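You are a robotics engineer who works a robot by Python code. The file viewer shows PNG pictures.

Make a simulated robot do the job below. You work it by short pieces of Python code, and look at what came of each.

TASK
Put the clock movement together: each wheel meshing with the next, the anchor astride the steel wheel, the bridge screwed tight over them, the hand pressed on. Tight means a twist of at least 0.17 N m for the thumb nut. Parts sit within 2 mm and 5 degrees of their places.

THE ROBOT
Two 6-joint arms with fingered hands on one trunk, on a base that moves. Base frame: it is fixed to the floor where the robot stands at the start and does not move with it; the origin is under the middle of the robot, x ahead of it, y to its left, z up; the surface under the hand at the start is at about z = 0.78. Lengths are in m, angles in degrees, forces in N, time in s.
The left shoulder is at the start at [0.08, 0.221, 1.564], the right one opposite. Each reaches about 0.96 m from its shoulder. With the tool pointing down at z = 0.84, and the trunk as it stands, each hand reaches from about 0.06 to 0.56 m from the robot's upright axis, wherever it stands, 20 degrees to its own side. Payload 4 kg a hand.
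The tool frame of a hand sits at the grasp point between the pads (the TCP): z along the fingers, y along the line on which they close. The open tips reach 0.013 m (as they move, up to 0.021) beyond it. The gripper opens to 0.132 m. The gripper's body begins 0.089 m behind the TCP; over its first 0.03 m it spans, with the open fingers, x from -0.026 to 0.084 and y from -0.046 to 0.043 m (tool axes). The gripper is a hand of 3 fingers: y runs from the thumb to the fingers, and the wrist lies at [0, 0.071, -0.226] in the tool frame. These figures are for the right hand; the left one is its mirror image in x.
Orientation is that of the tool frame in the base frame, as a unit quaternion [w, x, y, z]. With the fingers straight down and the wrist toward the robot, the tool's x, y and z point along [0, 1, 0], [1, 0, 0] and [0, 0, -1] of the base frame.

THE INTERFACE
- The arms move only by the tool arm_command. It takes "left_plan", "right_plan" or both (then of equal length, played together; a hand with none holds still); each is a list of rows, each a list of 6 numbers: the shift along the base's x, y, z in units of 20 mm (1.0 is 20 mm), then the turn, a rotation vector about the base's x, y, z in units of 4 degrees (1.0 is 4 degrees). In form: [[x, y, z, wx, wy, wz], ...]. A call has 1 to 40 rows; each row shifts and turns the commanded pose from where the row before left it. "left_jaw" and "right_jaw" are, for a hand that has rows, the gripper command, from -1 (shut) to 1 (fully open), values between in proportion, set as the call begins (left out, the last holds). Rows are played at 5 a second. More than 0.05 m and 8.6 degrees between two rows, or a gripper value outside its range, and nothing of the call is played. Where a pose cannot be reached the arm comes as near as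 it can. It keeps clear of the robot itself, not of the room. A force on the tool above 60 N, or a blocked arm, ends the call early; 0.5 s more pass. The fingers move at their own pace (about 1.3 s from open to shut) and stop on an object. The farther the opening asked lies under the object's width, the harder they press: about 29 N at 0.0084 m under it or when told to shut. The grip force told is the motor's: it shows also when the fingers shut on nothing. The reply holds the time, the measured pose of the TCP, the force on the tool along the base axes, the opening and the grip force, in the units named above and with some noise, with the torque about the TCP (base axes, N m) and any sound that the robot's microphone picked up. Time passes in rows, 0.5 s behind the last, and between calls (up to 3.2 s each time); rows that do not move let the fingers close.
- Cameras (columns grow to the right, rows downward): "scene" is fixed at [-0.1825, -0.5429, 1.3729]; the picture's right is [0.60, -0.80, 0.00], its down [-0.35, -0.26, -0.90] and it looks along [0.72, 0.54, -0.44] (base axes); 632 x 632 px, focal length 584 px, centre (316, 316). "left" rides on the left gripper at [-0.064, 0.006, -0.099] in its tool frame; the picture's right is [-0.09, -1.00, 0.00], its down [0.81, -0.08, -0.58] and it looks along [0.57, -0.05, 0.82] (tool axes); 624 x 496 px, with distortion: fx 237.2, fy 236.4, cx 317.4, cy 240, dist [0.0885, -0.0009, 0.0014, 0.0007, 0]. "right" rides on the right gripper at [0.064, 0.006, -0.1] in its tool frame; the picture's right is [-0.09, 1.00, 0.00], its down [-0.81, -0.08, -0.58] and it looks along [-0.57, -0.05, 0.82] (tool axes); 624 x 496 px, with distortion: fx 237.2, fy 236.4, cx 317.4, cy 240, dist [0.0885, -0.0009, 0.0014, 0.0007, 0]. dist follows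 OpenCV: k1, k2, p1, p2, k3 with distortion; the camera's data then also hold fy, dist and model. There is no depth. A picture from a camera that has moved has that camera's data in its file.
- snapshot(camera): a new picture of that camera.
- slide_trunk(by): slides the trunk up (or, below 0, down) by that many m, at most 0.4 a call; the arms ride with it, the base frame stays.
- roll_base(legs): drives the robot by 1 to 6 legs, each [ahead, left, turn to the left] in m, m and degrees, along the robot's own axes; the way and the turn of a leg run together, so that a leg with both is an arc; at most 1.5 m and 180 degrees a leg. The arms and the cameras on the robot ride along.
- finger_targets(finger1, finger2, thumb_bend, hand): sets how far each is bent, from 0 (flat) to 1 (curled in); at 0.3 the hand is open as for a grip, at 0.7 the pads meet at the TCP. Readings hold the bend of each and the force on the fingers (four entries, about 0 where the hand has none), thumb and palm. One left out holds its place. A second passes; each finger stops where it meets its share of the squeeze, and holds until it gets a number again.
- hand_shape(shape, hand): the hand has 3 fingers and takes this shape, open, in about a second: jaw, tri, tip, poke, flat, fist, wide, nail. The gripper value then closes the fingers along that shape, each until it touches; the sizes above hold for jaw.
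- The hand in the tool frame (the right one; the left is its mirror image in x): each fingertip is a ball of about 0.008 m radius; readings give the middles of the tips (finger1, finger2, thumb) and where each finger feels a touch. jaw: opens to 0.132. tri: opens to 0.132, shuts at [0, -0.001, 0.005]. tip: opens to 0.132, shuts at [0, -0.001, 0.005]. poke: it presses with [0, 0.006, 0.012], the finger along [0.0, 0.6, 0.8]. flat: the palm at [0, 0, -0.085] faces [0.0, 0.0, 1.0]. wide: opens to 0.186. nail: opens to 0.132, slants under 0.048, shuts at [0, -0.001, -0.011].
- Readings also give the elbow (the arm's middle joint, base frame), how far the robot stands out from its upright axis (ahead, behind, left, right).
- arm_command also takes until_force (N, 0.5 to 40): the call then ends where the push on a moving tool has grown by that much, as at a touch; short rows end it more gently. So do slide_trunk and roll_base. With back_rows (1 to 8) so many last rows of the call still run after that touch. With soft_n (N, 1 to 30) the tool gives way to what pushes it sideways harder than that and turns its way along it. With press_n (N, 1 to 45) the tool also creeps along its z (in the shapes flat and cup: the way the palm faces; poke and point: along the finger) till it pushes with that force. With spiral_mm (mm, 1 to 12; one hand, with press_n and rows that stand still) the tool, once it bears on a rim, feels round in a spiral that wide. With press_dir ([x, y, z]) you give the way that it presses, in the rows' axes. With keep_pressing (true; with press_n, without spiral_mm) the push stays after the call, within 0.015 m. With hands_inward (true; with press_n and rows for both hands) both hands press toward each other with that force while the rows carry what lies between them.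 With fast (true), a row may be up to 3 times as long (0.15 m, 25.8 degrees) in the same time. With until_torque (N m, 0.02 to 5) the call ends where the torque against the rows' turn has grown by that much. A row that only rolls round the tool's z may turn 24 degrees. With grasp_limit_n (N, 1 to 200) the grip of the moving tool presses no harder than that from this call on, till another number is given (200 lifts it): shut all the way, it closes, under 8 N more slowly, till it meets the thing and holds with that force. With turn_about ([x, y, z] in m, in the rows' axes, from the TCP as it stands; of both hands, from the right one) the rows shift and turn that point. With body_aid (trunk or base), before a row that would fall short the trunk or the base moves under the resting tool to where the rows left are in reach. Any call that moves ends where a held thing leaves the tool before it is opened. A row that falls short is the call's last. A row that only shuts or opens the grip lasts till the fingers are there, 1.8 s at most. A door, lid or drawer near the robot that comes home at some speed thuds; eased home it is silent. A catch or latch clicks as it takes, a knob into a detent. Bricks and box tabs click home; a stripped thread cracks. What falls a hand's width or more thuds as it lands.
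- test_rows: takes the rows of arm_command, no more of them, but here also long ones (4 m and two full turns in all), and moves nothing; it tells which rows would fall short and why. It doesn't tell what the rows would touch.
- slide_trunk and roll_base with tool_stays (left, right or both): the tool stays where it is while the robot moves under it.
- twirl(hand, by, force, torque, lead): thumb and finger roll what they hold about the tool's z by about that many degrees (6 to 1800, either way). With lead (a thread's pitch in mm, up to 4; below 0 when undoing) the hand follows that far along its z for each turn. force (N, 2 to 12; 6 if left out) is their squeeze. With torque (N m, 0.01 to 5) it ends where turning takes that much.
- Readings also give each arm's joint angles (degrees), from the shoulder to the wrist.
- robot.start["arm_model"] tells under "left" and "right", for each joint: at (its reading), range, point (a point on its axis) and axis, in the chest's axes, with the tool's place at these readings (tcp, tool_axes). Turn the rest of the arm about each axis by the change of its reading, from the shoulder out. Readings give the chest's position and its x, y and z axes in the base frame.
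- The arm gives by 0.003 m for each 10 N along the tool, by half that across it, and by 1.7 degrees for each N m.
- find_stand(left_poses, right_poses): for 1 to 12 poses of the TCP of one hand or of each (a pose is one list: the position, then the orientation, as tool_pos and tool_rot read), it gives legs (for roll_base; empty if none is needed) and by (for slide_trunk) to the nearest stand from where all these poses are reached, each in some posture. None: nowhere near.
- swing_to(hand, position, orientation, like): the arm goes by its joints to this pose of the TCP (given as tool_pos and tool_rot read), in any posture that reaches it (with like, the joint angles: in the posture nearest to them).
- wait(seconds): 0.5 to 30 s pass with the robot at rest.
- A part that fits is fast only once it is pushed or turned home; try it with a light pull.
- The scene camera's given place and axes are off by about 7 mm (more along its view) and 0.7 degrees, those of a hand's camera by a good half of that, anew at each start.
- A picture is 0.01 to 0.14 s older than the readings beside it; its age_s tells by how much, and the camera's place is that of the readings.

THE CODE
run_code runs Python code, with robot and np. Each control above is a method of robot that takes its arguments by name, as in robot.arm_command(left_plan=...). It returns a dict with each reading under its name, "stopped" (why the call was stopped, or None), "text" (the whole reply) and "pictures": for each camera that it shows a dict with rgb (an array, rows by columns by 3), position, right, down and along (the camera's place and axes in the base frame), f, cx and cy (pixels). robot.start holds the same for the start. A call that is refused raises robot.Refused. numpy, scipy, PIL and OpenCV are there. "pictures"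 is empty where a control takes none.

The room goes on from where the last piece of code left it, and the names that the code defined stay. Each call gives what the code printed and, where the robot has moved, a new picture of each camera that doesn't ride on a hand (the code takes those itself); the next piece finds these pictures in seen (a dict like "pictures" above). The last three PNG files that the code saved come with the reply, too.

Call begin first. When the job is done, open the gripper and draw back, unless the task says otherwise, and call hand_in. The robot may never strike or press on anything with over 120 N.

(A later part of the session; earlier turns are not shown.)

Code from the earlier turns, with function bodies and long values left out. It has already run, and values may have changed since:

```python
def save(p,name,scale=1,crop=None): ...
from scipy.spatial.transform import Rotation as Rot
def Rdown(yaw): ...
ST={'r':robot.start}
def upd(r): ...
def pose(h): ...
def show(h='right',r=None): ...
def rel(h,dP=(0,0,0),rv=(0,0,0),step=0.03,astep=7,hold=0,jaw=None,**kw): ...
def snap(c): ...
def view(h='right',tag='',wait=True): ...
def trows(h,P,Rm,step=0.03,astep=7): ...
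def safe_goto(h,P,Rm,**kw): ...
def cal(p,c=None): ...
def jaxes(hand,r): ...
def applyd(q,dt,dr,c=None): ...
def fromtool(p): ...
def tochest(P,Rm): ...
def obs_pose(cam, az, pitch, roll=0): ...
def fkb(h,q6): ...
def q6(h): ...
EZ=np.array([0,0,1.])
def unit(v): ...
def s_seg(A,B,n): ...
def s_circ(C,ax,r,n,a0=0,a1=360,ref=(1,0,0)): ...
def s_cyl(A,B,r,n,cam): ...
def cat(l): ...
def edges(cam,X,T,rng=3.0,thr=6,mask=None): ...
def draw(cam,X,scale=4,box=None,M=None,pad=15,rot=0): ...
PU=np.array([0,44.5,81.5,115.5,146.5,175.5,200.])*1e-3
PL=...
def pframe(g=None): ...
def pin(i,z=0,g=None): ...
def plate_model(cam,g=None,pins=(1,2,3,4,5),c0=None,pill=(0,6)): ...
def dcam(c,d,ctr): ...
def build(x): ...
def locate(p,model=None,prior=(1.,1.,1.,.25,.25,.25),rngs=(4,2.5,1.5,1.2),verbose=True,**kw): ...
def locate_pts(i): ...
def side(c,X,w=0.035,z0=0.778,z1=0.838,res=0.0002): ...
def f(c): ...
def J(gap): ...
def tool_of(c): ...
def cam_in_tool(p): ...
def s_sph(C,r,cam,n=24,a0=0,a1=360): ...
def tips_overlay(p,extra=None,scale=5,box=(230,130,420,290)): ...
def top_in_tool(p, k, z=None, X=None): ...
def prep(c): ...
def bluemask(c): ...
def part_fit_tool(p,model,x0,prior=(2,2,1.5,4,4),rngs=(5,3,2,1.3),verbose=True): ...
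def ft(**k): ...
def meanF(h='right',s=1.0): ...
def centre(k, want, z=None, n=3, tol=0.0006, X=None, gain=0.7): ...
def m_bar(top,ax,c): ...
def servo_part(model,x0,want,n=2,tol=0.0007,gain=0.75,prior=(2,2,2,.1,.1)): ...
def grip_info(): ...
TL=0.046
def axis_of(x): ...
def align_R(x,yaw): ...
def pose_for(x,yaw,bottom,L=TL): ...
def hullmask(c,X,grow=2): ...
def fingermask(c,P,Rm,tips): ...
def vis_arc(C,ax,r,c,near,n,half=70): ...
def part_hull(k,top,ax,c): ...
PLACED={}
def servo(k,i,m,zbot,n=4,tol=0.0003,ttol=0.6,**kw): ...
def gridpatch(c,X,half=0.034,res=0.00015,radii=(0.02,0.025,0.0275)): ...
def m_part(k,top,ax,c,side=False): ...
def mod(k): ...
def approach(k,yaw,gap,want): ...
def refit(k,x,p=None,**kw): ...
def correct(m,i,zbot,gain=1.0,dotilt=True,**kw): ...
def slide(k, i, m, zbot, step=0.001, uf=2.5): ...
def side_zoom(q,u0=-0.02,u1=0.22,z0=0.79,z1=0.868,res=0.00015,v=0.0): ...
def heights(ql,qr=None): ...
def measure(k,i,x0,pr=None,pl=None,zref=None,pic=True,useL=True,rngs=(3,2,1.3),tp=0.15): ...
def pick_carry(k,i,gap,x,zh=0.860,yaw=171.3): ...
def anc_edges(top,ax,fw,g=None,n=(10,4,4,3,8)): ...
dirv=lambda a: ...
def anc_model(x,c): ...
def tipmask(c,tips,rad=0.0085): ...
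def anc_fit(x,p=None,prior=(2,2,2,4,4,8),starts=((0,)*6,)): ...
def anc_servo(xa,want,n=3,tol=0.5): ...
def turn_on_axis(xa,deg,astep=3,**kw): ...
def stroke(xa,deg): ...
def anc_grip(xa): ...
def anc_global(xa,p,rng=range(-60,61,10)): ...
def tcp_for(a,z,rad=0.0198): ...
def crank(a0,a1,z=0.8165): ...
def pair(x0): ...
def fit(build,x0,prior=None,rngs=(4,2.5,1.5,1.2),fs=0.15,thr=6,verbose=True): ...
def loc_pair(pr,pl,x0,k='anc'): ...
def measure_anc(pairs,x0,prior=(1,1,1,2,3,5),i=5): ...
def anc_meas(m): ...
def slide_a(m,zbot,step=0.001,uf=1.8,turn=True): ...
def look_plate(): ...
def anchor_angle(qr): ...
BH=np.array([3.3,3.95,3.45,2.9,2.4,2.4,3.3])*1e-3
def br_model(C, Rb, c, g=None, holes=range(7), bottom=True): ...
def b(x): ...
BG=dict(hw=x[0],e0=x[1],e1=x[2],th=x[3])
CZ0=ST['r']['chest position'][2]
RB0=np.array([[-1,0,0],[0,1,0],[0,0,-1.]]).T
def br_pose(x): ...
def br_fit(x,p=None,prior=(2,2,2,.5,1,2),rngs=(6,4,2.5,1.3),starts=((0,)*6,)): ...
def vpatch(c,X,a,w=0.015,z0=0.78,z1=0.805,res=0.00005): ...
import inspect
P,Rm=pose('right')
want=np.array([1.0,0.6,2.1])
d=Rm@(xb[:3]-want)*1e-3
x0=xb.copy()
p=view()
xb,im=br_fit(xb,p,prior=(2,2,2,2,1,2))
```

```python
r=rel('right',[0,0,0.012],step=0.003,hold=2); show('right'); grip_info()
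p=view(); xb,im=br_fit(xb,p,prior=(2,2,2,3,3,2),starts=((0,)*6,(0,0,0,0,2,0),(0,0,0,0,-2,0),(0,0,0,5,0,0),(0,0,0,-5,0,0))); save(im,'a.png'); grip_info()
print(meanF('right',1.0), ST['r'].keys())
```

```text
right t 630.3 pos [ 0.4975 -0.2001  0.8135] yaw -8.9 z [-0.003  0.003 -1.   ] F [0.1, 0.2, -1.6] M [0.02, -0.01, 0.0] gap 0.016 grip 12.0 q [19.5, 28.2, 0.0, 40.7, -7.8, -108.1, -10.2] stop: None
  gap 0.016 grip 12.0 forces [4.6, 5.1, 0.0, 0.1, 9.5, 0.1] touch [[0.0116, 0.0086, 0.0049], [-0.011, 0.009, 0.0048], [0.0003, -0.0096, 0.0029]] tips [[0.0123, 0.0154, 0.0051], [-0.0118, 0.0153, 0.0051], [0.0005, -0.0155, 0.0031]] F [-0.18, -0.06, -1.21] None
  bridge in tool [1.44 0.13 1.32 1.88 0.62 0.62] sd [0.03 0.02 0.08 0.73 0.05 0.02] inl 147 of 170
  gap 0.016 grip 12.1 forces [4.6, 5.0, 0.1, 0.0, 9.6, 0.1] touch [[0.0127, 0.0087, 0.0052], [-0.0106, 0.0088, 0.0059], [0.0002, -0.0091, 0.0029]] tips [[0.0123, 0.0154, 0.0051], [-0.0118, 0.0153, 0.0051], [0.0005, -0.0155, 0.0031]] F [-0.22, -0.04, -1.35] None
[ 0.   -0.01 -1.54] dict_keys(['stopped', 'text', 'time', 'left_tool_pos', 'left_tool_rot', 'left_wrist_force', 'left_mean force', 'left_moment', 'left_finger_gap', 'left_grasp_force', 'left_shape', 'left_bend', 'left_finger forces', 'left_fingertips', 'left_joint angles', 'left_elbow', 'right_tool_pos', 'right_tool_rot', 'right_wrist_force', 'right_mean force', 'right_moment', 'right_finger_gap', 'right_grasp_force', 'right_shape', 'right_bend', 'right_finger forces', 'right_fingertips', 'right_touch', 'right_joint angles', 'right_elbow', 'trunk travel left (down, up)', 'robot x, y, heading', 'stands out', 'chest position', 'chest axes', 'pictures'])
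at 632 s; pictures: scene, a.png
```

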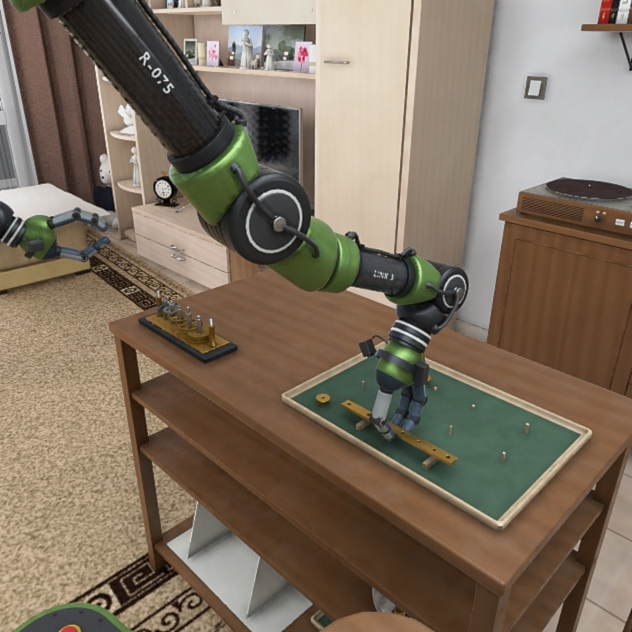

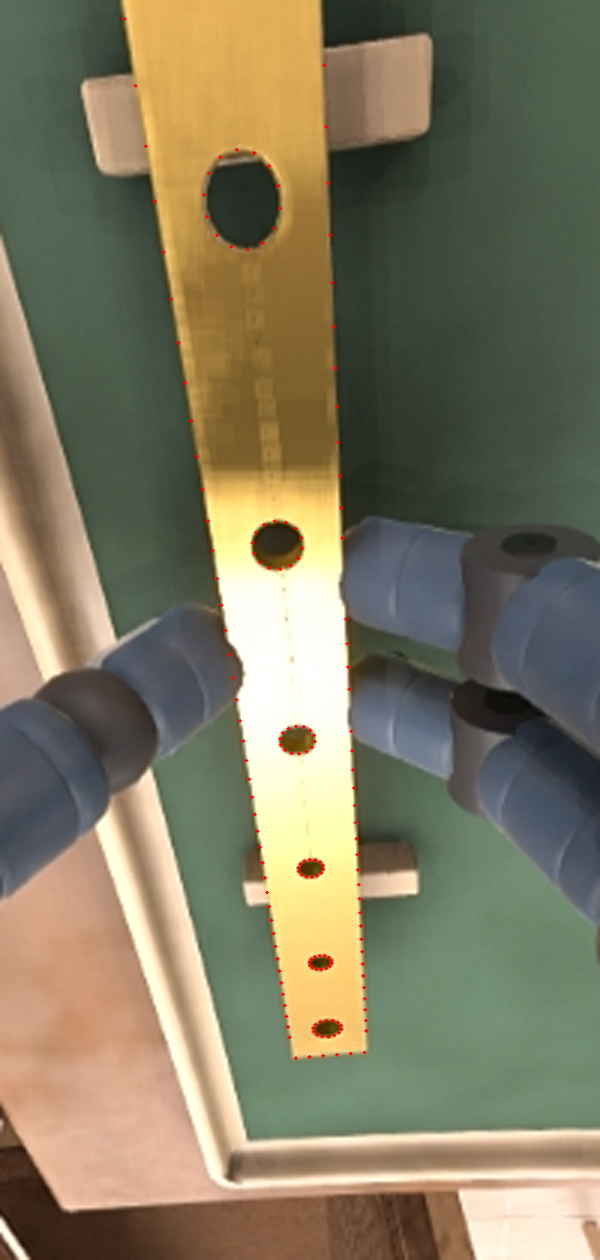

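```python
r=rel('right',[0,0,0.012],step=0.004,hold=0)
r=upd(robot.slide_trunk(by=0.06)); show('right'); grip_info(); print(ST['r']['chest position'])
p=view(); xb,im=br_fit(xb,p,prior=(2,2,2,3,3,2),starts=((0,)*6,(0,0,0,3,0,0))); save(im,'a.png')
print(trows('right',[0.52,-0.16,0.89],Rdown(30))[:200])
```

```text
right t 634.2 pos [ 0.4987 -0.201   0.8845] yaw -8.9 z [-0.003  0.003 -1.   ] F [-0.5, -0.8, -1.7] M [0.01, -0.01, 0.0] gap 0.0169 grip 11.9 q [19.3, 26.7, 0.0, 45.4, -7.9, -111.3, -10.6] stop: None
  gap 0.0169 grip 11.9 forces [4.6, 5.6, 0.0, 0.0, 10.2, 0.0] touch [[0.0117, 0.01, 0.0059], [-0.0115, 0.0092, 0.004], [-0.0002, -0.0094, 0.003]] tips [[0.0123, 0.0154, 0.0051], [-0.0122, 0.0147, 0.0049], [0.0005, -0.0155, 0.0031]] F None None
[0.0036, 0.1721, 1.5752]
  bridge in tool [ 1.21  0.11  1.61  2.44 -1.17  0.56] sd [0.03 0.02 0.07 0.68 0.05 0.02] inl 151 of 171
every row is in reach
right fingertips at the last pose, as now bent (base frame): [[0.527, -0.142, 0.885], [0.539, -0.163, 0.885], [0.506, -0.168, 0.887]]
at 635 s; pictures: scene, a.png
```

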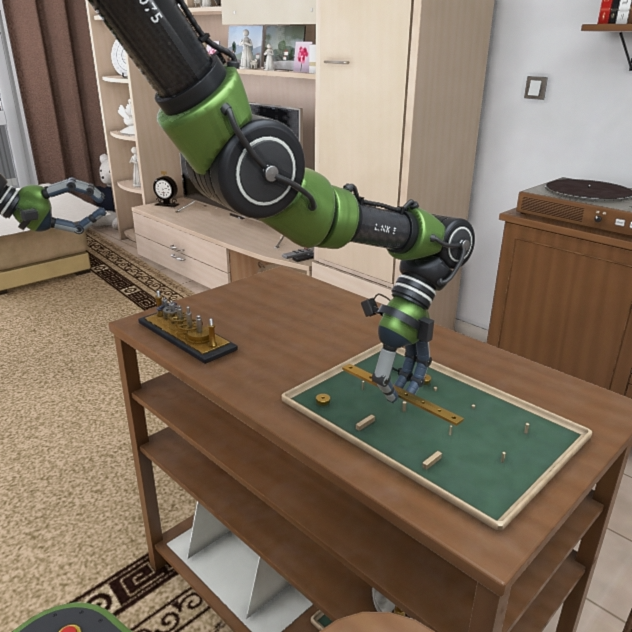

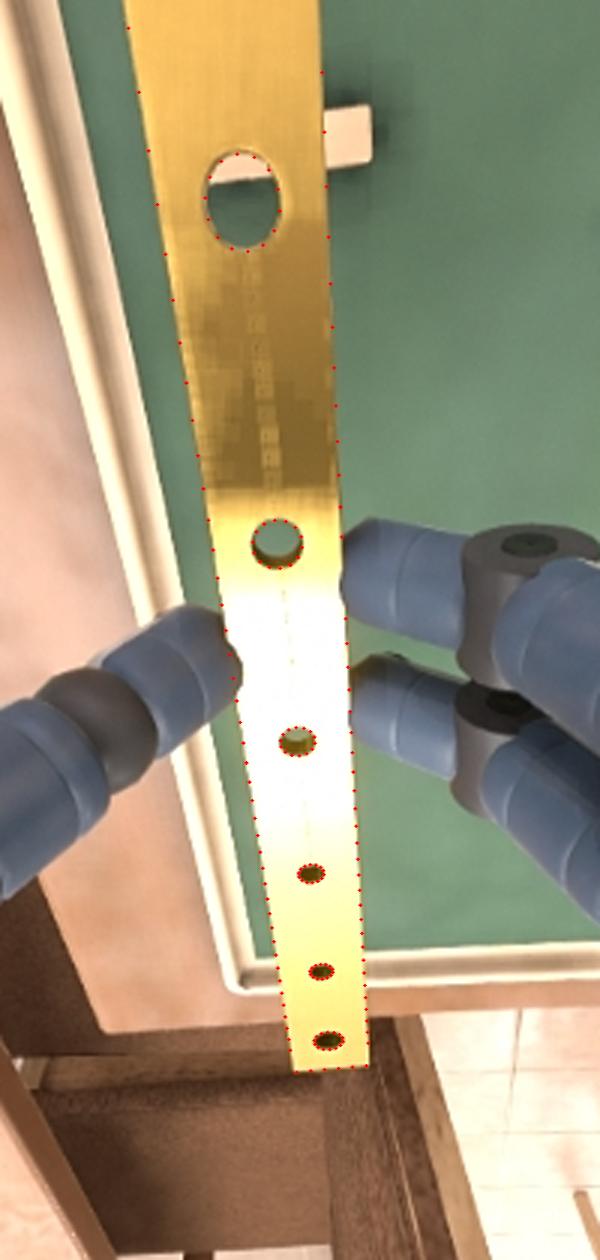

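```python
for P,y in (([0.52,-0.16,0.89],30),([0.53,-0.1,0.91],80),([0.55,-0.03,0.93],125)):
    r=safe_goto('right',P,Rdown(y),step=0.008,astep=3)
    if r is None: break
    show('right'); grip_info()
    if r['stopped']: break
p=view(); xb,im=br_fit(xb,p,prior=(2,2,2,3,3,2),starts=((0,)*6,(0,0,0,0,2,0),(0,0,0,0,-2,0))); save(im,'a.png')
```

```text
right t 637.9 pos [ 0.5217 -0.159   0.8901] yaw 30.4 z [ 0.003  0.001 -1.   ] F [-0.7, 0.3, -1.7] M [0.01, 0.01, 0.02] gap 0.0164 grip 11.7 q [9.5, 23.7, 0.0, 51.1, -26.0, -105.7, -39.6] stop: None
  gap 0.0164 grip 11.7 forces [5.1, 4.9, 0.1, 0.0, 10.1, 0.1] touch [[0.0119, 0.0093, 0.005], [-0.0115, 0.0088, 0.0047], [-0.0001, -0.0091, 0.0032]] tips [[0.0123, 0.0154, 0.0051], [-0.0118, 0.015, 0.0052], [0.0005, -0.0155, 0.0031]] F None None
right t 642.0 pos [ 0.5294 -0.0995  0.9103] yaw 80.0 z [-0.002  0.    -1.   ] F [-0.1, 0.7, -0.8] M [-0.01, 0.02, -0.03] gap 0.0145 grip 11.6 q [-1.4, 13.6, 0.0, 69.3, -40.0, -91.9, -76.6] stop: None
  gap 0.0145 grip 11.6 forces [5.4, 4.2, 0.0, 0.0, 9.6, 0.1] touch [[0.0113, 0.0094, 0.0049], [-0.0119, 0.0092, 0.005], [0.0007, -0.0089, 0.0037]] tips [[0.0119, 0.0133, 0.0054], [-0.0118, 0.015, 0.0052], [0.0002, -0.0159, 0.0044]] F None None
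right t 645.4 pos [ 0.5515 -0.0302  0.9309] yaw 124.9 z [ 0.002  0.001 -1.   ] F [0.4, -0.7, -1.9] M [0.03, 0.04, -0.02] gap 0.0151 grip 11.9 q [-9.1, 8.4, 0.0, 79.3, -38.4, -71.9, -108.8] stop: None
  gap 0.0151 grip 11.9 forces [5.3, 4.9, 0.0, 0.0, 10.4, 0.1] touch [[0.0107, 0.0089, 0.0055], [-0.0125, 0.0083, 0.0053], [-0.0006, -0.0097, 0.0042]] tips [[0.0119, 0.0133, 0.0054], [-0.0118, 0.0141, 0.005], [0.0002, -0.0159, 0.0044]] F None None
  bridge in tool [ 1.47 -0.25  1.89  0.1  -0.45  0.  ] sd [0.04 0.02 0.09 0.65 0.05 0.02] inl 130 of 165
at 646 s; pictures: scene, a.png
```

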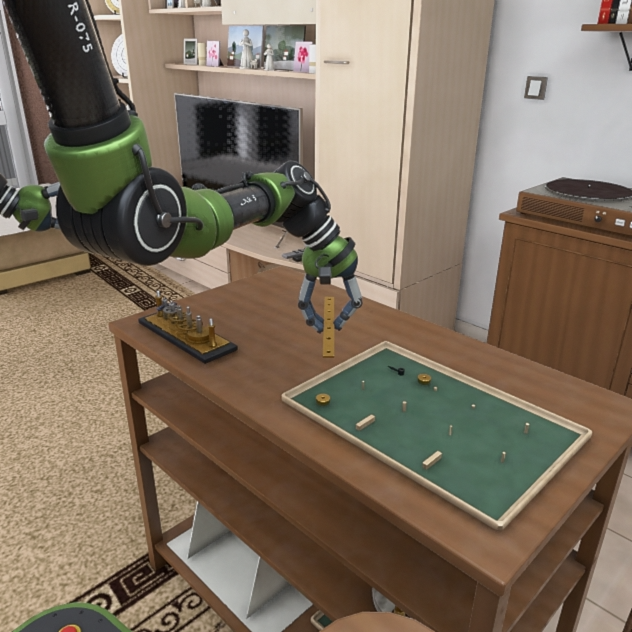

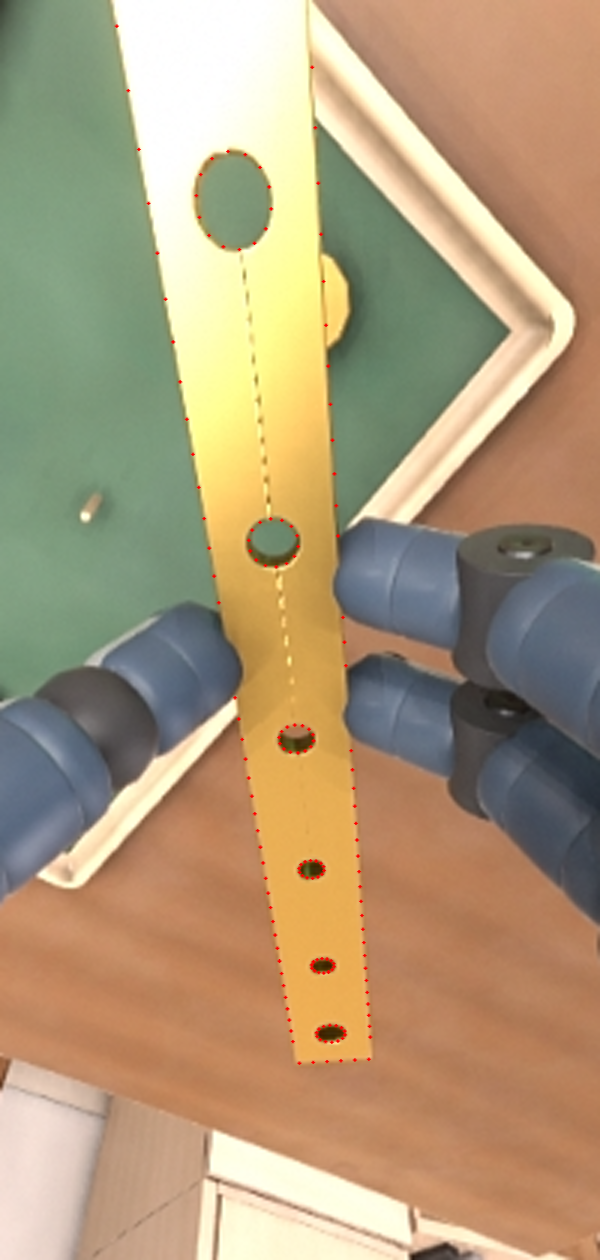

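```python
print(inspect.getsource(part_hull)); print(PL); print(TL)
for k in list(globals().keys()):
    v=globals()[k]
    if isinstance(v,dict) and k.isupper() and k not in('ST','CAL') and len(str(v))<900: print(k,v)
r=safe_goto('right',[0.55,0.0,1.02],Rdown(130),step=0.01,astep=3); show('right')
r=upd(robot.slide_trunk(by=-0.09)); show('right'); grip_info(); print(r['chest position'])
r=safe_goto('right',[0.55,0.03,1.02],Rdown(135),step=0.01,astep=3); show('right')
r=upd(robot.slide_trunk(by=float(CZ0-ST['r']['chest position'][2]))); show('right'); show('left'); grip_info(); print(r['chest position'])
```

```text
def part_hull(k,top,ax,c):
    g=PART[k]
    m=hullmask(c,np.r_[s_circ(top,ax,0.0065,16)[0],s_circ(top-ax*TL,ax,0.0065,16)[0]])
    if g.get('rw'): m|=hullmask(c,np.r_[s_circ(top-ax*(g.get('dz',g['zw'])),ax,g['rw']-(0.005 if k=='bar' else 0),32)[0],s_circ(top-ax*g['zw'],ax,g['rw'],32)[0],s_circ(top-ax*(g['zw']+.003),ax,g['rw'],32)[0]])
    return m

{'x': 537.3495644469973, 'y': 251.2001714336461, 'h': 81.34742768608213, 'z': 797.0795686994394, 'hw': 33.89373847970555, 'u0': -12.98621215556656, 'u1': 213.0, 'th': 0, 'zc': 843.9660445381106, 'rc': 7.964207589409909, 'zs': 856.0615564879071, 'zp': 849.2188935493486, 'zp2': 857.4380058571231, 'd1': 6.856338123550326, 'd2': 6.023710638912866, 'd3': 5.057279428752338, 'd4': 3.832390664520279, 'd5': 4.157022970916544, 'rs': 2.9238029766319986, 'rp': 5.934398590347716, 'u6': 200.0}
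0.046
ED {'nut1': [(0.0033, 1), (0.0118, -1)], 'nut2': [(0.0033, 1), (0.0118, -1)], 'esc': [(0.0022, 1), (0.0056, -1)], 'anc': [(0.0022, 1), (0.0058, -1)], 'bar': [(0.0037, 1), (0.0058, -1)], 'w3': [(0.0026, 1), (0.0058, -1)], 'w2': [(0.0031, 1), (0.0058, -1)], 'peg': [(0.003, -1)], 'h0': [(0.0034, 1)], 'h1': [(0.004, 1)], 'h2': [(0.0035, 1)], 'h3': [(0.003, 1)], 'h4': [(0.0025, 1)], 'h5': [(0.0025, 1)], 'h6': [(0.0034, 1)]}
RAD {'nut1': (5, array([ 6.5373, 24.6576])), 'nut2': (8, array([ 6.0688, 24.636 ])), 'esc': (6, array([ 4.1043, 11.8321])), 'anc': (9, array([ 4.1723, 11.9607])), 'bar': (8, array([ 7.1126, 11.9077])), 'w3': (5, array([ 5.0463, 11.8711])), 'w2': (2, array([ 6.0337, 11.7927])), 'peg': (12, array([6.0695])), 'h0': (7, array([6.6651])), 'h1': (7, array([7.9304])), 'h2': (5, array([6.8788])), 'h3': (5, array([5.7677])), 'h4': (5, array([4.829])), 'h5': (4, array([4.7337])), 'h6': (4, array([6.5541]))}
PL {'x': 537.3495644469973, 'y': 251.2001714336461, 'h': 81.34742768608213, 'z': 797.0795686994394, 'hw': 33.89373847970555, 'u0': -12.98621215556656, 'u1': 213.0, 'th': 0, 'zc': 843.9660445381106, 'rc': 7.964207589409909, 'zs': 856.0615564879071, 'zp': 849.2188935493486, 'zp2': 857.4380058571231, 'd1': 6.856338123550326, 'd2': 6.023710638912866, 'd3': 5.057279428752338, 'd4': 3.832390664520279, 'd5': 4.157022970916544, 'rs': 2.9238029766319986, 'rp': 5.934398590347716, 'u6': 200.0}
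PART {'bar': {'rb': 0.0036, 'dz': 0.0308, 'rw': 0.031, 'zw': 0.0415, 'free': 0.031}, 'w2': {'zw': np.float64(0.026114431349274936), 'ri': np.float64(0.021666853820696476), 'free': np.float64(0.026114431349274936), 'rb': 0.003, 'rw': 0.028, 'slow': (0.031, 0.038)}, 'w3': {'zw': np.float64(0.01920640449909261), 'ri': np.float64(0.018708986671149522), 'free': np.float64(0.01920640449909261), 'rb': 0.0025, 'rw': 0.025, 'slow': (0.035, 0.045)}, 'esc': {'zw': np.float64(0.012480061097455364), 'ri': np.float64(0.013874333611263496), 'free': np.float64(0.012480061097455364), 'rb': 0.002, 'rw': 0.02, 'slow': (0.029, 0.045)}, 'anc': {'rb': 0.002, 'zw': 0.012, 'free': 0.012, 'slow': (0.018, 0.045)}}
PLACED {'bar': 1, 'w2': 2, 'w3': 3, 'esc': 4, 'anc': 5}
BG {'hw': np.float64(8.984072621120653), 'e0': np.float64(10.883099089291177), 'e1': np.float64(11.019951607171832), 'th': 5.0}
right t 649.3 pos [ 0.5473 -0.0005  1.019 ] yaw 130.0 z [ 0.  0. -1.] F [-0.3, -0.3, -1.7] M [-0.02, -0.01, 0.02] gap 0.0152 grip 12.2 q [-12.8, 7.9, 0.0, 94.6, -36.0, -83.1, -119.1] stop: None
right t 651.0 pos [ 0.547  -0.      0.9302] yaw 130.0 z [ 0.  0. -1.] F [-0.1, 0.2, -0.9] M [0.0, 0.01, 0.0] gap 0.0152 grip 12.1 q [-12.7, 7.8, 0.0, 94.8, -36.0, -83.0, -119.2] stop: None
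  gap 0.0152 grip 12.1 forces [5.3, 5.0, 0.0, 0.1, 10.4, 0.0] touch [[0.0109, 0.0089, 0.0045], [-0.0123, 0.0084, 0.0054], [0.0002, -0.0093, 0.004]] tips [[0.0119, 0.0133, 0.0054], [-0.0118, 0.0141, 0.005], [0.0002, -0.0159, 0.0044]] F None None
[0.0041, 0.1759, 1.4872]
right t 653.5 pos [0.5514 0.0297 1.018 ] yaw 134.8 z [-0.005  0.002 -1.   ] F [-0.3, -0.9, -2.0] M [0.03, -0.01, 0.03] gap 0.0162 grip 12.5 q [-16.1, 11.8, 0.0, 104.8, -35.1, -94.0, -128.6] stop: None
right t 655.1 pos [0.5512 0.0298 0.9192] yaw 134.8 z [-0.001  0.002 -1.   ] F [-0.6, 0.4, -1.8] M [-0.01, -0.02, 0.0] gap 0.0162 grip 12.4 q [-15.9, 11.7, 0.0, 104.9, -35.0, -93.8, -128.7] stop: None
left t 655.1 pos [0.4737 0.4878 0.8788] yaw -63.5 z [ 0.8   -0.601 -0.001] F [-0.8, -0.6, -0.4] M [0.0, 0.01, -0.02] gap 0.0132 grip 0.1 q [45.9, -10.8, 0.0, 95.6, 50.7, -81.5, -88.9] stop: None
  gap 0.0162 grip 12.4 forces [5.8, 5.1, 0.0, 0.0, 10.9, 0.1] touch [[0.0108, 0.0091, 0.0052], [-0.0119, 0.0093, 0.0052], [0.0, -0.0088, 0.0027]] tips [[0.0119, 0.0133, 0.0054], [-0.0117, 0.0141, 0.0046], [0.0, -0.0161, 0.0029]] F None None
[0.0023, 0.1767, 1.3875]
at 655 s; pictures: scene
```

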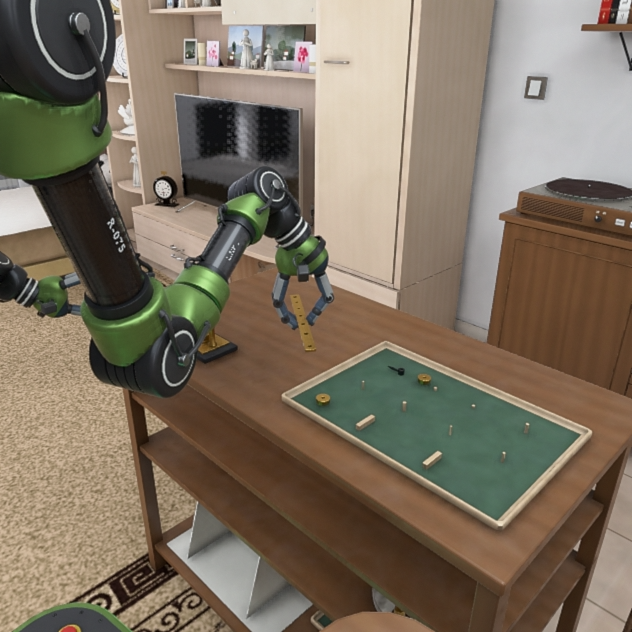

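```python
O,U,V=pframe(); MID=O+U*0.1
for P,y in (([0.55,0.17,0.92],155),([MID[0],MID[1],0.905],171.3)):
    r=safe_goto('right',P,Rdown(y),step=0.012,astep=3)
    if r is None: break
    show('right'); grip_info()
    if r['stopped']: break
p=view(); xb,im=br_fit(xb,p,prior=(2,2,2,3,3,2),starts=((0,)*6,(0,0,0,0,2,0),(0,0,0,0,-2,0)))
pl=view('left',wait=False)
save(p,'r.png',1.6); save(np.rot90(pl['rgb'],-1).copy(),'l.png',1.6)
```

```text
right t 658.1 pos [0.5495 0.1698 0.9192] yaw 155.0 z [ 0.004 -0.002 -1.   ] F [-0.1, -0.1, -2.1] M [-0.03, -0.01, -0.04] gap 0.0162 grip 11.6 q [-30.9, 16.3, 0.0, 98.1, -33.2, -89.3, -131.5] stop: None
  gap 0.0162 grip 11.6 forces [5.6, 4.8, 0.0, 0.1, 10.3, 0.1] touch [[0.0111, 0.0083, 0.0051], [-0.0119, 0.0093, 0.0056], [-0.0005, -0.0089, 0.0029]] tips [[0.0119, 0.0133, 0.0054], [-0.0117, 0.0141, 0.0046], [0.0, -0.0161, 0.0029]] F None None
right t 662.8 pos [0.5539 0.3509 0.9048] yaw 171.6 z [ 0.004  0.001 -1.   ] F [0.1, 0.4, -1.9] M [-0.03, 0.01, -0.03] gap 0.0162 grip 12.0 q [-44.9, 30.7, 0.0, 73.0, -32.3, -79.1, -127.7] stop: None
  gap 0.0162 grip 12.0 forces [5.6, 4.9, 0.0, 0.1, 10.3, 0.1] touch [[0.012, 0.0095, 0.0054], [-0.0125, 0.0092, 0.0049], [0.0002, -0.0095, 0.0031]] tips [[0.0119, 0.0133, 0.0054], [-0.0117, 0.0141, 0.0046], [0.0, -0.0161, 0.0029]] F None None
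  bridge in tool [ 1.18 -0.88  1.91  1.86  1.06 -0.92] sd [0.04 0.02 0.09 0.85 0.06 0.02] inl 133 of 166
at 663 s; pictures: scene, r.png, l.png
```

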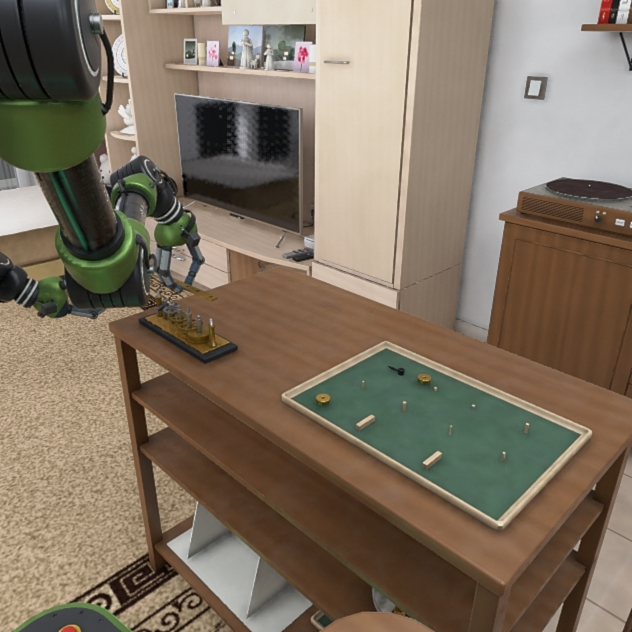

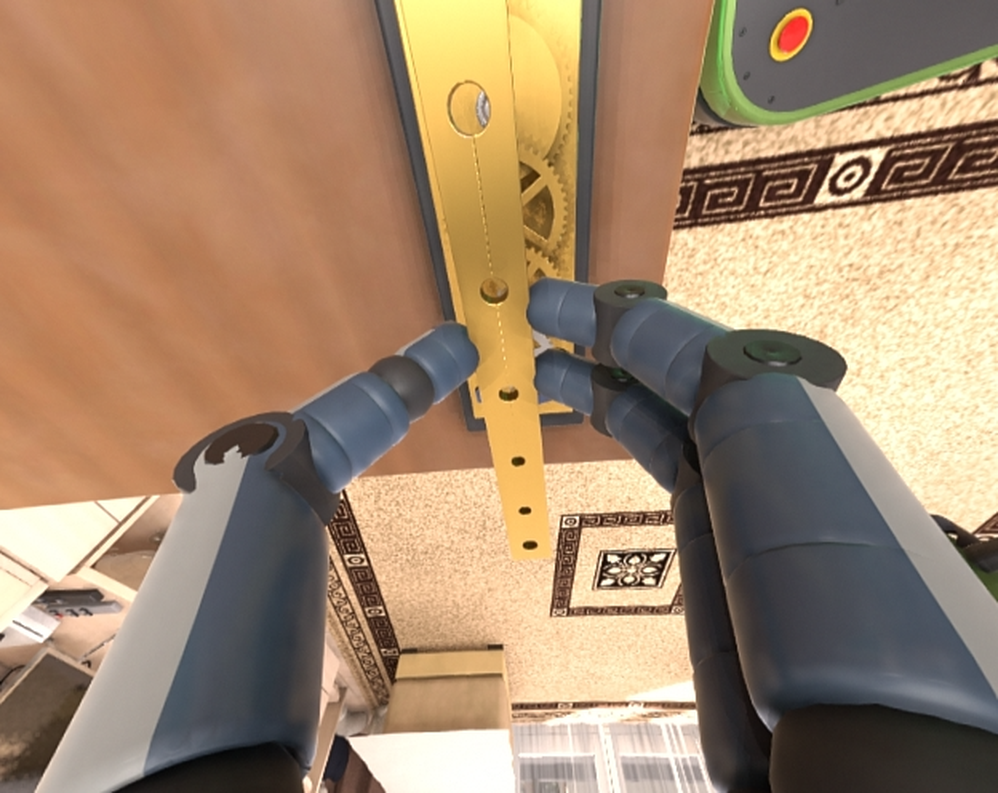

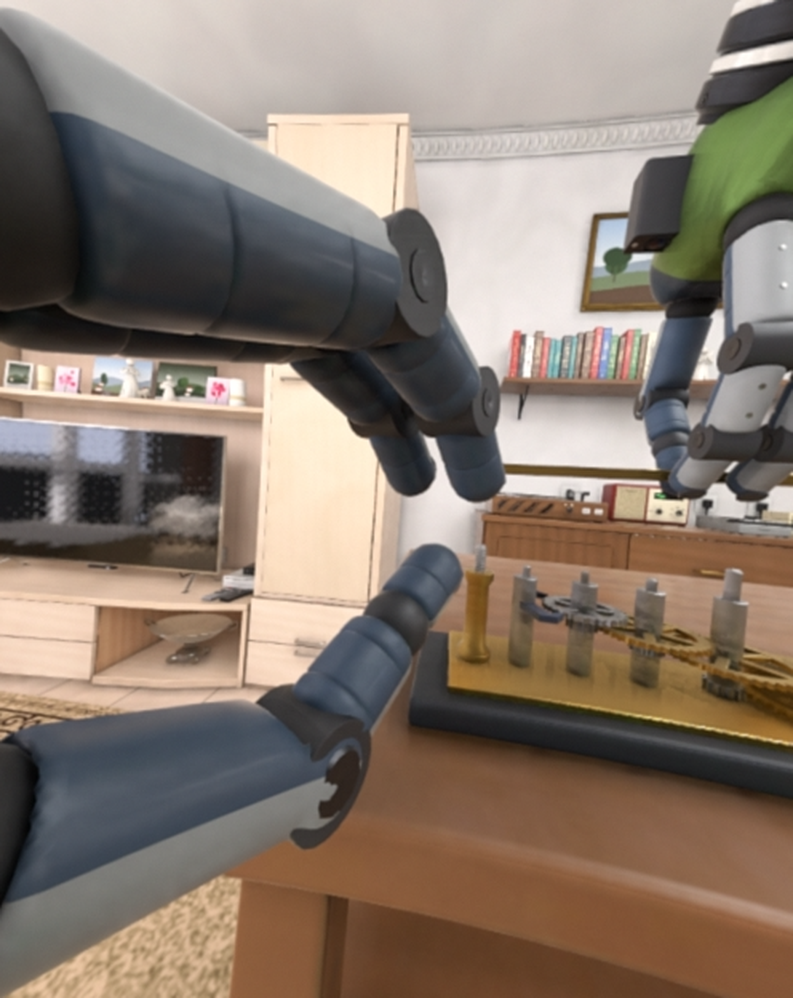

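```python
print(RB0)
PLo,RLo=obs_pose([0.365,0.48,0.885],-48,0,90); print(PLo)
r=safe_goto('left',PLo,RLo,step=0.01,astep=3,jaw=J(0.07),hold=2); show('left'); show('right'); print(r['left_fingertips'])
pl=view('left'); save(np.rot90(pl['rgb'],-1).copy(),'l.png',1.8)
```

```text
[[-1.  0.  0.]
 [ 0.  1.  0.]
 [ 0.  0. -1.]]
[0.4788 0.4493 0.879 ]
left t 664.5 pos [0.4781 0.4503 0.8803] yaw -24.1 z [ 0.667 -0.745 -0.002] F [0.6, 0.3, 0.6] M [0.0, -0.01, 0.0] gap 0.0689 grip 0.0 q [40.9, -7.6, 0.0, 92.9, 50.7, -86.6, -92.7] stop: None
right t 664.5 pos [0.5539 0.351  0.9048] yaw 171.6 z [ 0.004  0.001 -1.   ] F [0.6, -0.4, -2.1] M [0.02, 0.03, -0.03] gap 0.0156 grip 12.1 q [-45.0, 30.7, 0.0, 73.0, -32.4, -79.1, -127.7] stop: None
[[-0.0124, 0.0432, 0.0043], [0.0121, 0.0434, 0.0049], [0.0004, -0.0443, 0.0037]]
at 665 s; pictures: scene, l.png
```

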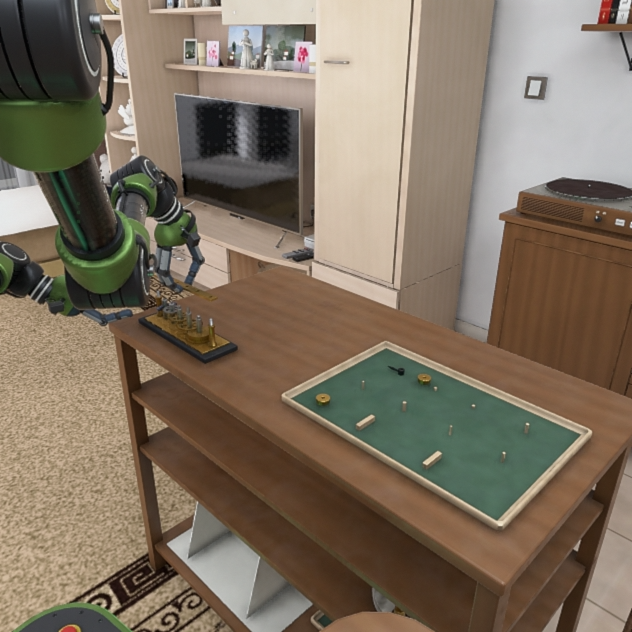

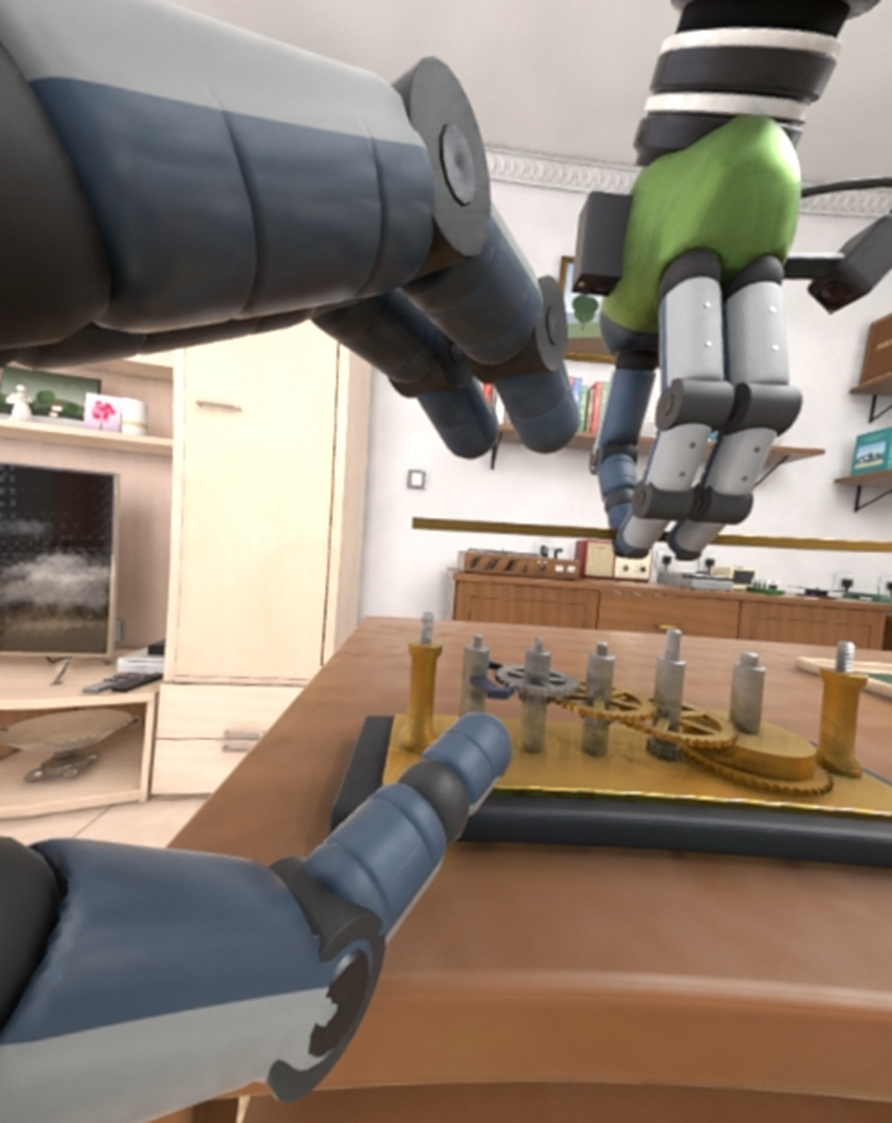

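```python
def br_box(C,Rb):
    a,b,n=Rb.T; m=1e-3
    Q=np.array([C-a*(0.1+BG['e0']*m)-b*BG['hw']*m,C+a*(0.1+BG['e1']*m)-b*BG['hw']*m,C+a*(0.1+BG['e1']*m)+b*BG['hw']*m,C-a*(0.1+BG['e0']*m)+b*BG['hw']*m])
    return Q,Q-n*BG['th']*m
def br_mask(c,C,Rb,grow=3):
    Q,Qb=br_box(C,Rb); m=np.zeros(c['rgb'].shape[:2],bool); t=np.linspace(0,1,9)
    for k in range(8):
        pts=np.array([q[i]+(q[j]-q[i])*s for q in (Q,Qb) for i,j in((0,1),(3,2)) for s in t[k:k+2]])
        if ((pts-c['position'])@c['along']).min()>0.02: m|=hullmask(c,pts,grow)
    return m
def br_world(xb,qr):
    P,Rm=tool_of(qr); C,Rb=br_pose(xb); return P+Rm@C,Rm@Rb
def br_side(C,Rb,c):
    # edges of the bridge for a camera at its side
    Q,Qb=br_box(C,Rb); a,b,n=Rb.T; w=c['position']-C
    near=(3,2) if w@b>0 else (0,1); far=(0,1) if w@b>0 else (3,2)
    l=[s_seg(Qb[near[0]],Qb[near[1]],50) if w@n>-BG['th']*1e-3 else s_seg(Qb[far[0]],Qb[far[1]],50), s_seg(Q[far[0]],Q[far[1]],50) if w@n>0 else s_seg(Q[near[0]],Q[near[1]],50)]
    if w@n>0.01: l.append(s_seg(Q[near[0]],Q[near[1]],50))
    k=far[1] if (c['position']-Q[1])@a>0 else near[1]
    l.append(s_seg(Q[k],Qb[k],5))
    return cat(l)
def br_report(C,Rb):
    O,U,V=pframe(); a,b,n=Rb.T; Cb=C-n*BG['th']*1e-3; o={}
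    for j in (0,2,6):
        h=Cb+a*(PU[j]-0.1); d=h-pin(j,0); o[j]=np.array([d@U,d@V,d[2]])*1e3
    print('  hole-pin (u,v,z underside):',{j:v.round(2).tolist() for j,v in o.items()},'yaw %.2f pitch %.2f roll %.2f'%(np.degrees(a@V),np.degrees(a[2]),np.degrees(b[2])))
    return o
def bridge_meas(xb,draw_=True,pr=None,pl=None):
    pr=pr or view(); pl=pl or view('left',wait=False)
    xb,im=br_fit(xb,pr,prior=(2,2,2,2,3,2),starts=((0,)*6,(0,0,0,0,1,0),(0,0,0,0,-1,0)))
    cr=prep(cal(pr)); cl=prep(cal(pl)); C,Rb=br_world(xb,cr)
    m=bluemask(cr)|br_mask(cr,C,Rb)
    for kk,j in PLACED.items(): m|=part_hull(kk,pin(j,0.797+TL),EZ,cr)
    cr['mask']=m; X,T=plate_model(cr,pins=(),pill=())
    cr2=dict(cr,mask=None)
    # what shows of the barrel's tube and pin through hole 1
    Xh,Th=cat([s_circ(pin(1,0.8492),EZ,0.0029,24)])
    hm=~hullmask(cr,s_circ(C+Rb[:,0]*(PU[1]-0.1),Rb[:,2],BH[1]-0.0006,20)[0],0)|~hullmask(cr,s_circ(C+Rb[:,0]*(PU[1]-0.1)-Rb[:,2]*0.005,Rb[:,2],BH[1]-0.0006,20)[0],0)
    x,sd,M=fit(lambda x:[(dcam(cr,x,cr['P']),X,T)],np.zeros(6),(.7,.7,.7,.05,.05,.1)); qr=dcam(cr,x,cr['P']); print('  right d',x.round(2),'sd',sd.round(2))
    imr=draw(qr,np.r_[X[M[0][2]],Xh,s_circ(pin(1,0.843),EZ,0.006,24)[0]],3,(200,0,440,400))
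    C,Rb=br_world(xb,qr)
    m=bluemask(cl)|br_mask(cl,C,Rb,2)
    m0=m.copy()
    for kk,j in PLACED.items(): m|=part_hull(kk,pin(j,0.797+TL),EZ,cl)
    cl['mask']=m; Xl,Tl=plate_model(cl)
    Xt,Tt=cat([s_cyl(pin(j,0.834),pin(j,0.841),0.00595,4,cl) for j in (1,2,3,4,5)]); cl2=dict(cl,mask=m0)
    x,sd,M=fit(lambda x:[(dcam(cl,x,cl['P']),Xl,Tl),(dcam(cl2,x,cl['P']),Xt,Tt)],np.zeros(6),(.6,.6,.6,.15,.15,.15)); ql=dcam(cl,x,cl['P']); print('  left d',x.round(2))
    o=br_report(C,Rb)
    Xs,Ts=br_side(C,Rb,ql)
    iml=draw(ql,np.r_[Xl[M[0][2]],Xt[M[1][2]],Xs[::2]],4,None,rot=-1,pad=8)
    if draw_: save(imr,'a.png'); save(iml,'b.png')
    return dict(xb=xb,qr=qr,ql=ql,C=C,Rb=Rb,o=o,pr=pr,pl=pl)
m=bridge_meas(xb); xb=m['xb']
```

```text
bridge in tool [ 1.17 -0.71  1.98  2.32  1.21 -0.57] sd [0.03 0.02 0.08 0.68 0.06 0.02] inl 132 of 166
  fit: n 55 of 112 med px 0.10 inl 0.96
  right d [ 0.11 -0.52  0.51 -0.04  0.    0.03] sd [0.17 0.37 0.2  0.08 0.08 0.04]
  fit: n 226 of 389 med px 0.25 inl 0.70
  left d [ 1.38 -1.33 -0.29  0.33  0.48  0.23]
  hole-pin (u,v,z underside): {0: [-0.39, -3.38, 900.83], 2: [-0.41, -2.22, 899.08], 6: [-0.45, -0.53, 896.54]} yaw 0.82 pitch -1.23 roll -2.54
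at 666 s; pictures: scene, a.png, b.png
```

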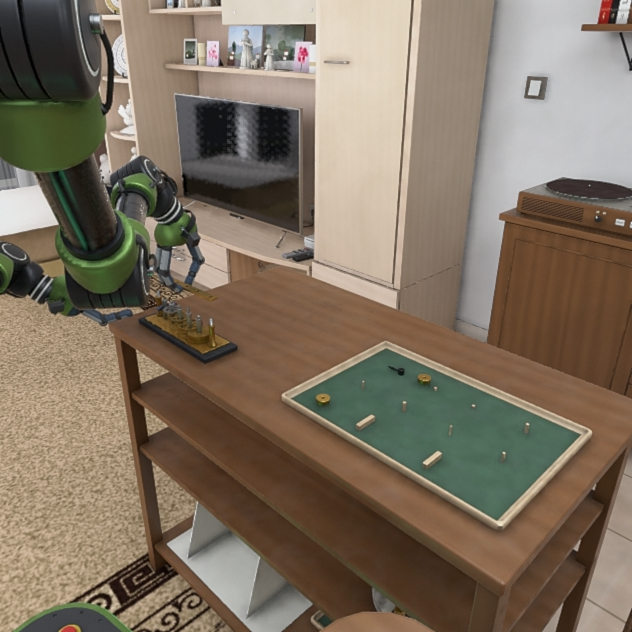

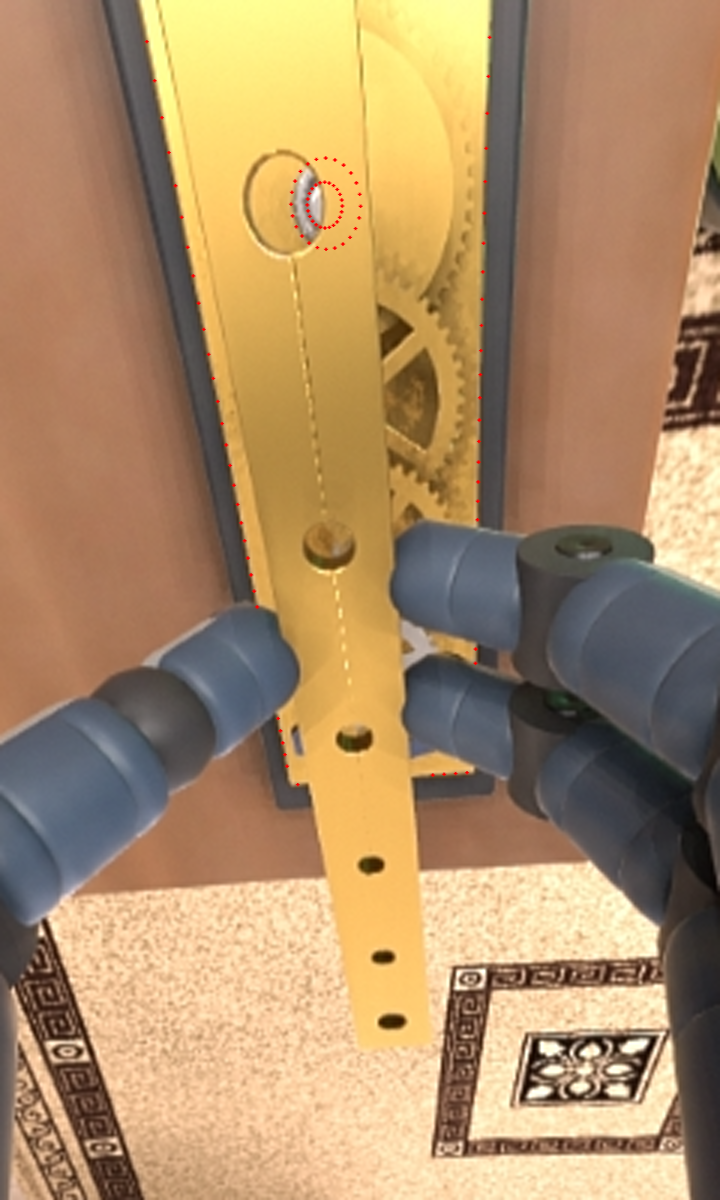

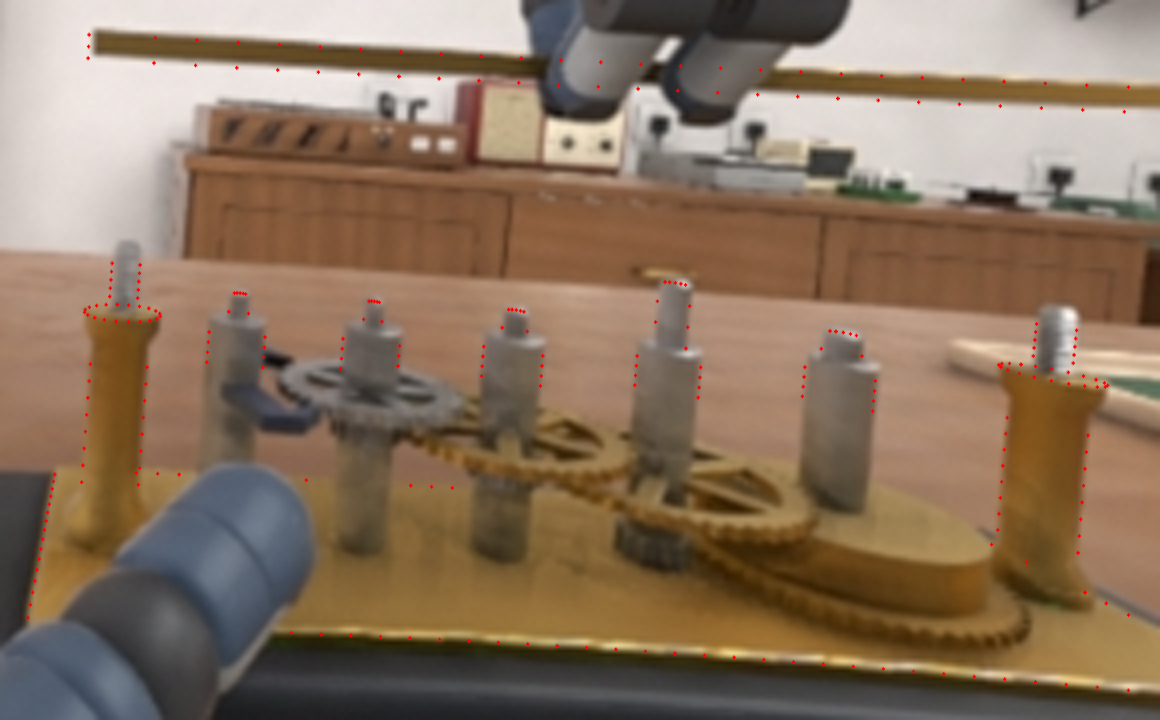

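```python
def br_correct(m,z,gain=1.0,rollgain=0.6,duv=(0,0),**kw):
    O,U,V=pframe(); C,Rb=m['C'],m['Rb']; a,b,n=Rb.T
    rv=(-(a@V)*EZ+a[2]*V)*gain-b[2]*U*rollgain
    P,Rm=tool_of(m['qr']); Cb=C-n*BG['th']*1e-3
    C2=P+Rot.from_rotvec(rv).as_matrix()@(Cb-P); want=O+U*(0.1+duv[0]*1e-3)+V*duv[1]*1e-3+EZ*z
    d=want-C2; d[:2]-=(1-gain)*(want-Cb)[:2]
    R2=Rot.from_rotvec(rv).as_matrix()@Rb
    print('  move',(d*1e3).round(2),'turn',np.degrees(rv).round(2),'-> yaw,pitch,roll',np.degrees([R2[:,0]@V,R2[2,0],R2[2,1]]).round(2))
    kw.setdefault('step',0.004)
    r=rel('right',d,np.degrees(rv),astep=1.0,**kw)
    if r['stopped']: print(r['stopped'])
    return r
r=br_correct(m,0.870,rollgain=0.8,hold=1); show('right'); grip_info()
m=bridge_meas(xb); xb=m['xb']
```

```text
move [ -1.63   0.53 -28.63] turn [ 1.52  1.82 -0.82] -> yaw,pitch,roll [ 0.02  0.01 -0.52]
right t 667.6 pos [0.5516 0.3512 0.8746] yaw 170.9 z [-0.027  0.029 -0.999] F [0.3, 0.0, -1.4] M [0.02, 0.02, 0.02] gap 0.0156 grip 12.1 q [-44.3, 30.3, 0.0, 69.1, -30.7, -75.9, -125.1] stop: None
  gap 0.0156 grip 12.1 forces [5.0, 4.7, 0.1, 0.0, 9.6, 0.1] touch [[0.0112, 0.0085, 0.0039], [-0.0126, 0.0074, 0.0051], [0.0002, -0.0098, 0.0041]] tips [[0.0117, 0.0133, 0.0046], [-0.012, 0.0139, 0.005], [-0.0001, -0.0164, 0.0038]] F None None
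  bridge in tool [ 1.28 -0.7   1.88 -0.96  1.12 -0.36] sd [0.03 0.02 0.08 0.77 0.06 0.02] inl 136 of 163
  fit: n 51 of 112 med px 0.09 inl 0.96
  right d [ 0.76 -0.28 -0.12 -0.05 -0.01  0.03] sd [0.13 0.33 0.16 0.07 0.08 0.03]
  fit: n 225 of 389 med px 0.24 inl 0.72
  left d [ 1.82 -1.29 -0.69  0.22  0.57  0.16]
  hole-pin (u,v,z underside): {0: [0.34, 0.81, 869.12], 2: [0.34, 0.74, 869.34], 6: [0.34, 0.64, 869.66]} yaw -0.05 pitch 0.15 roll 2.65
at 668 s; pictures: scene, a.png, b.png
```

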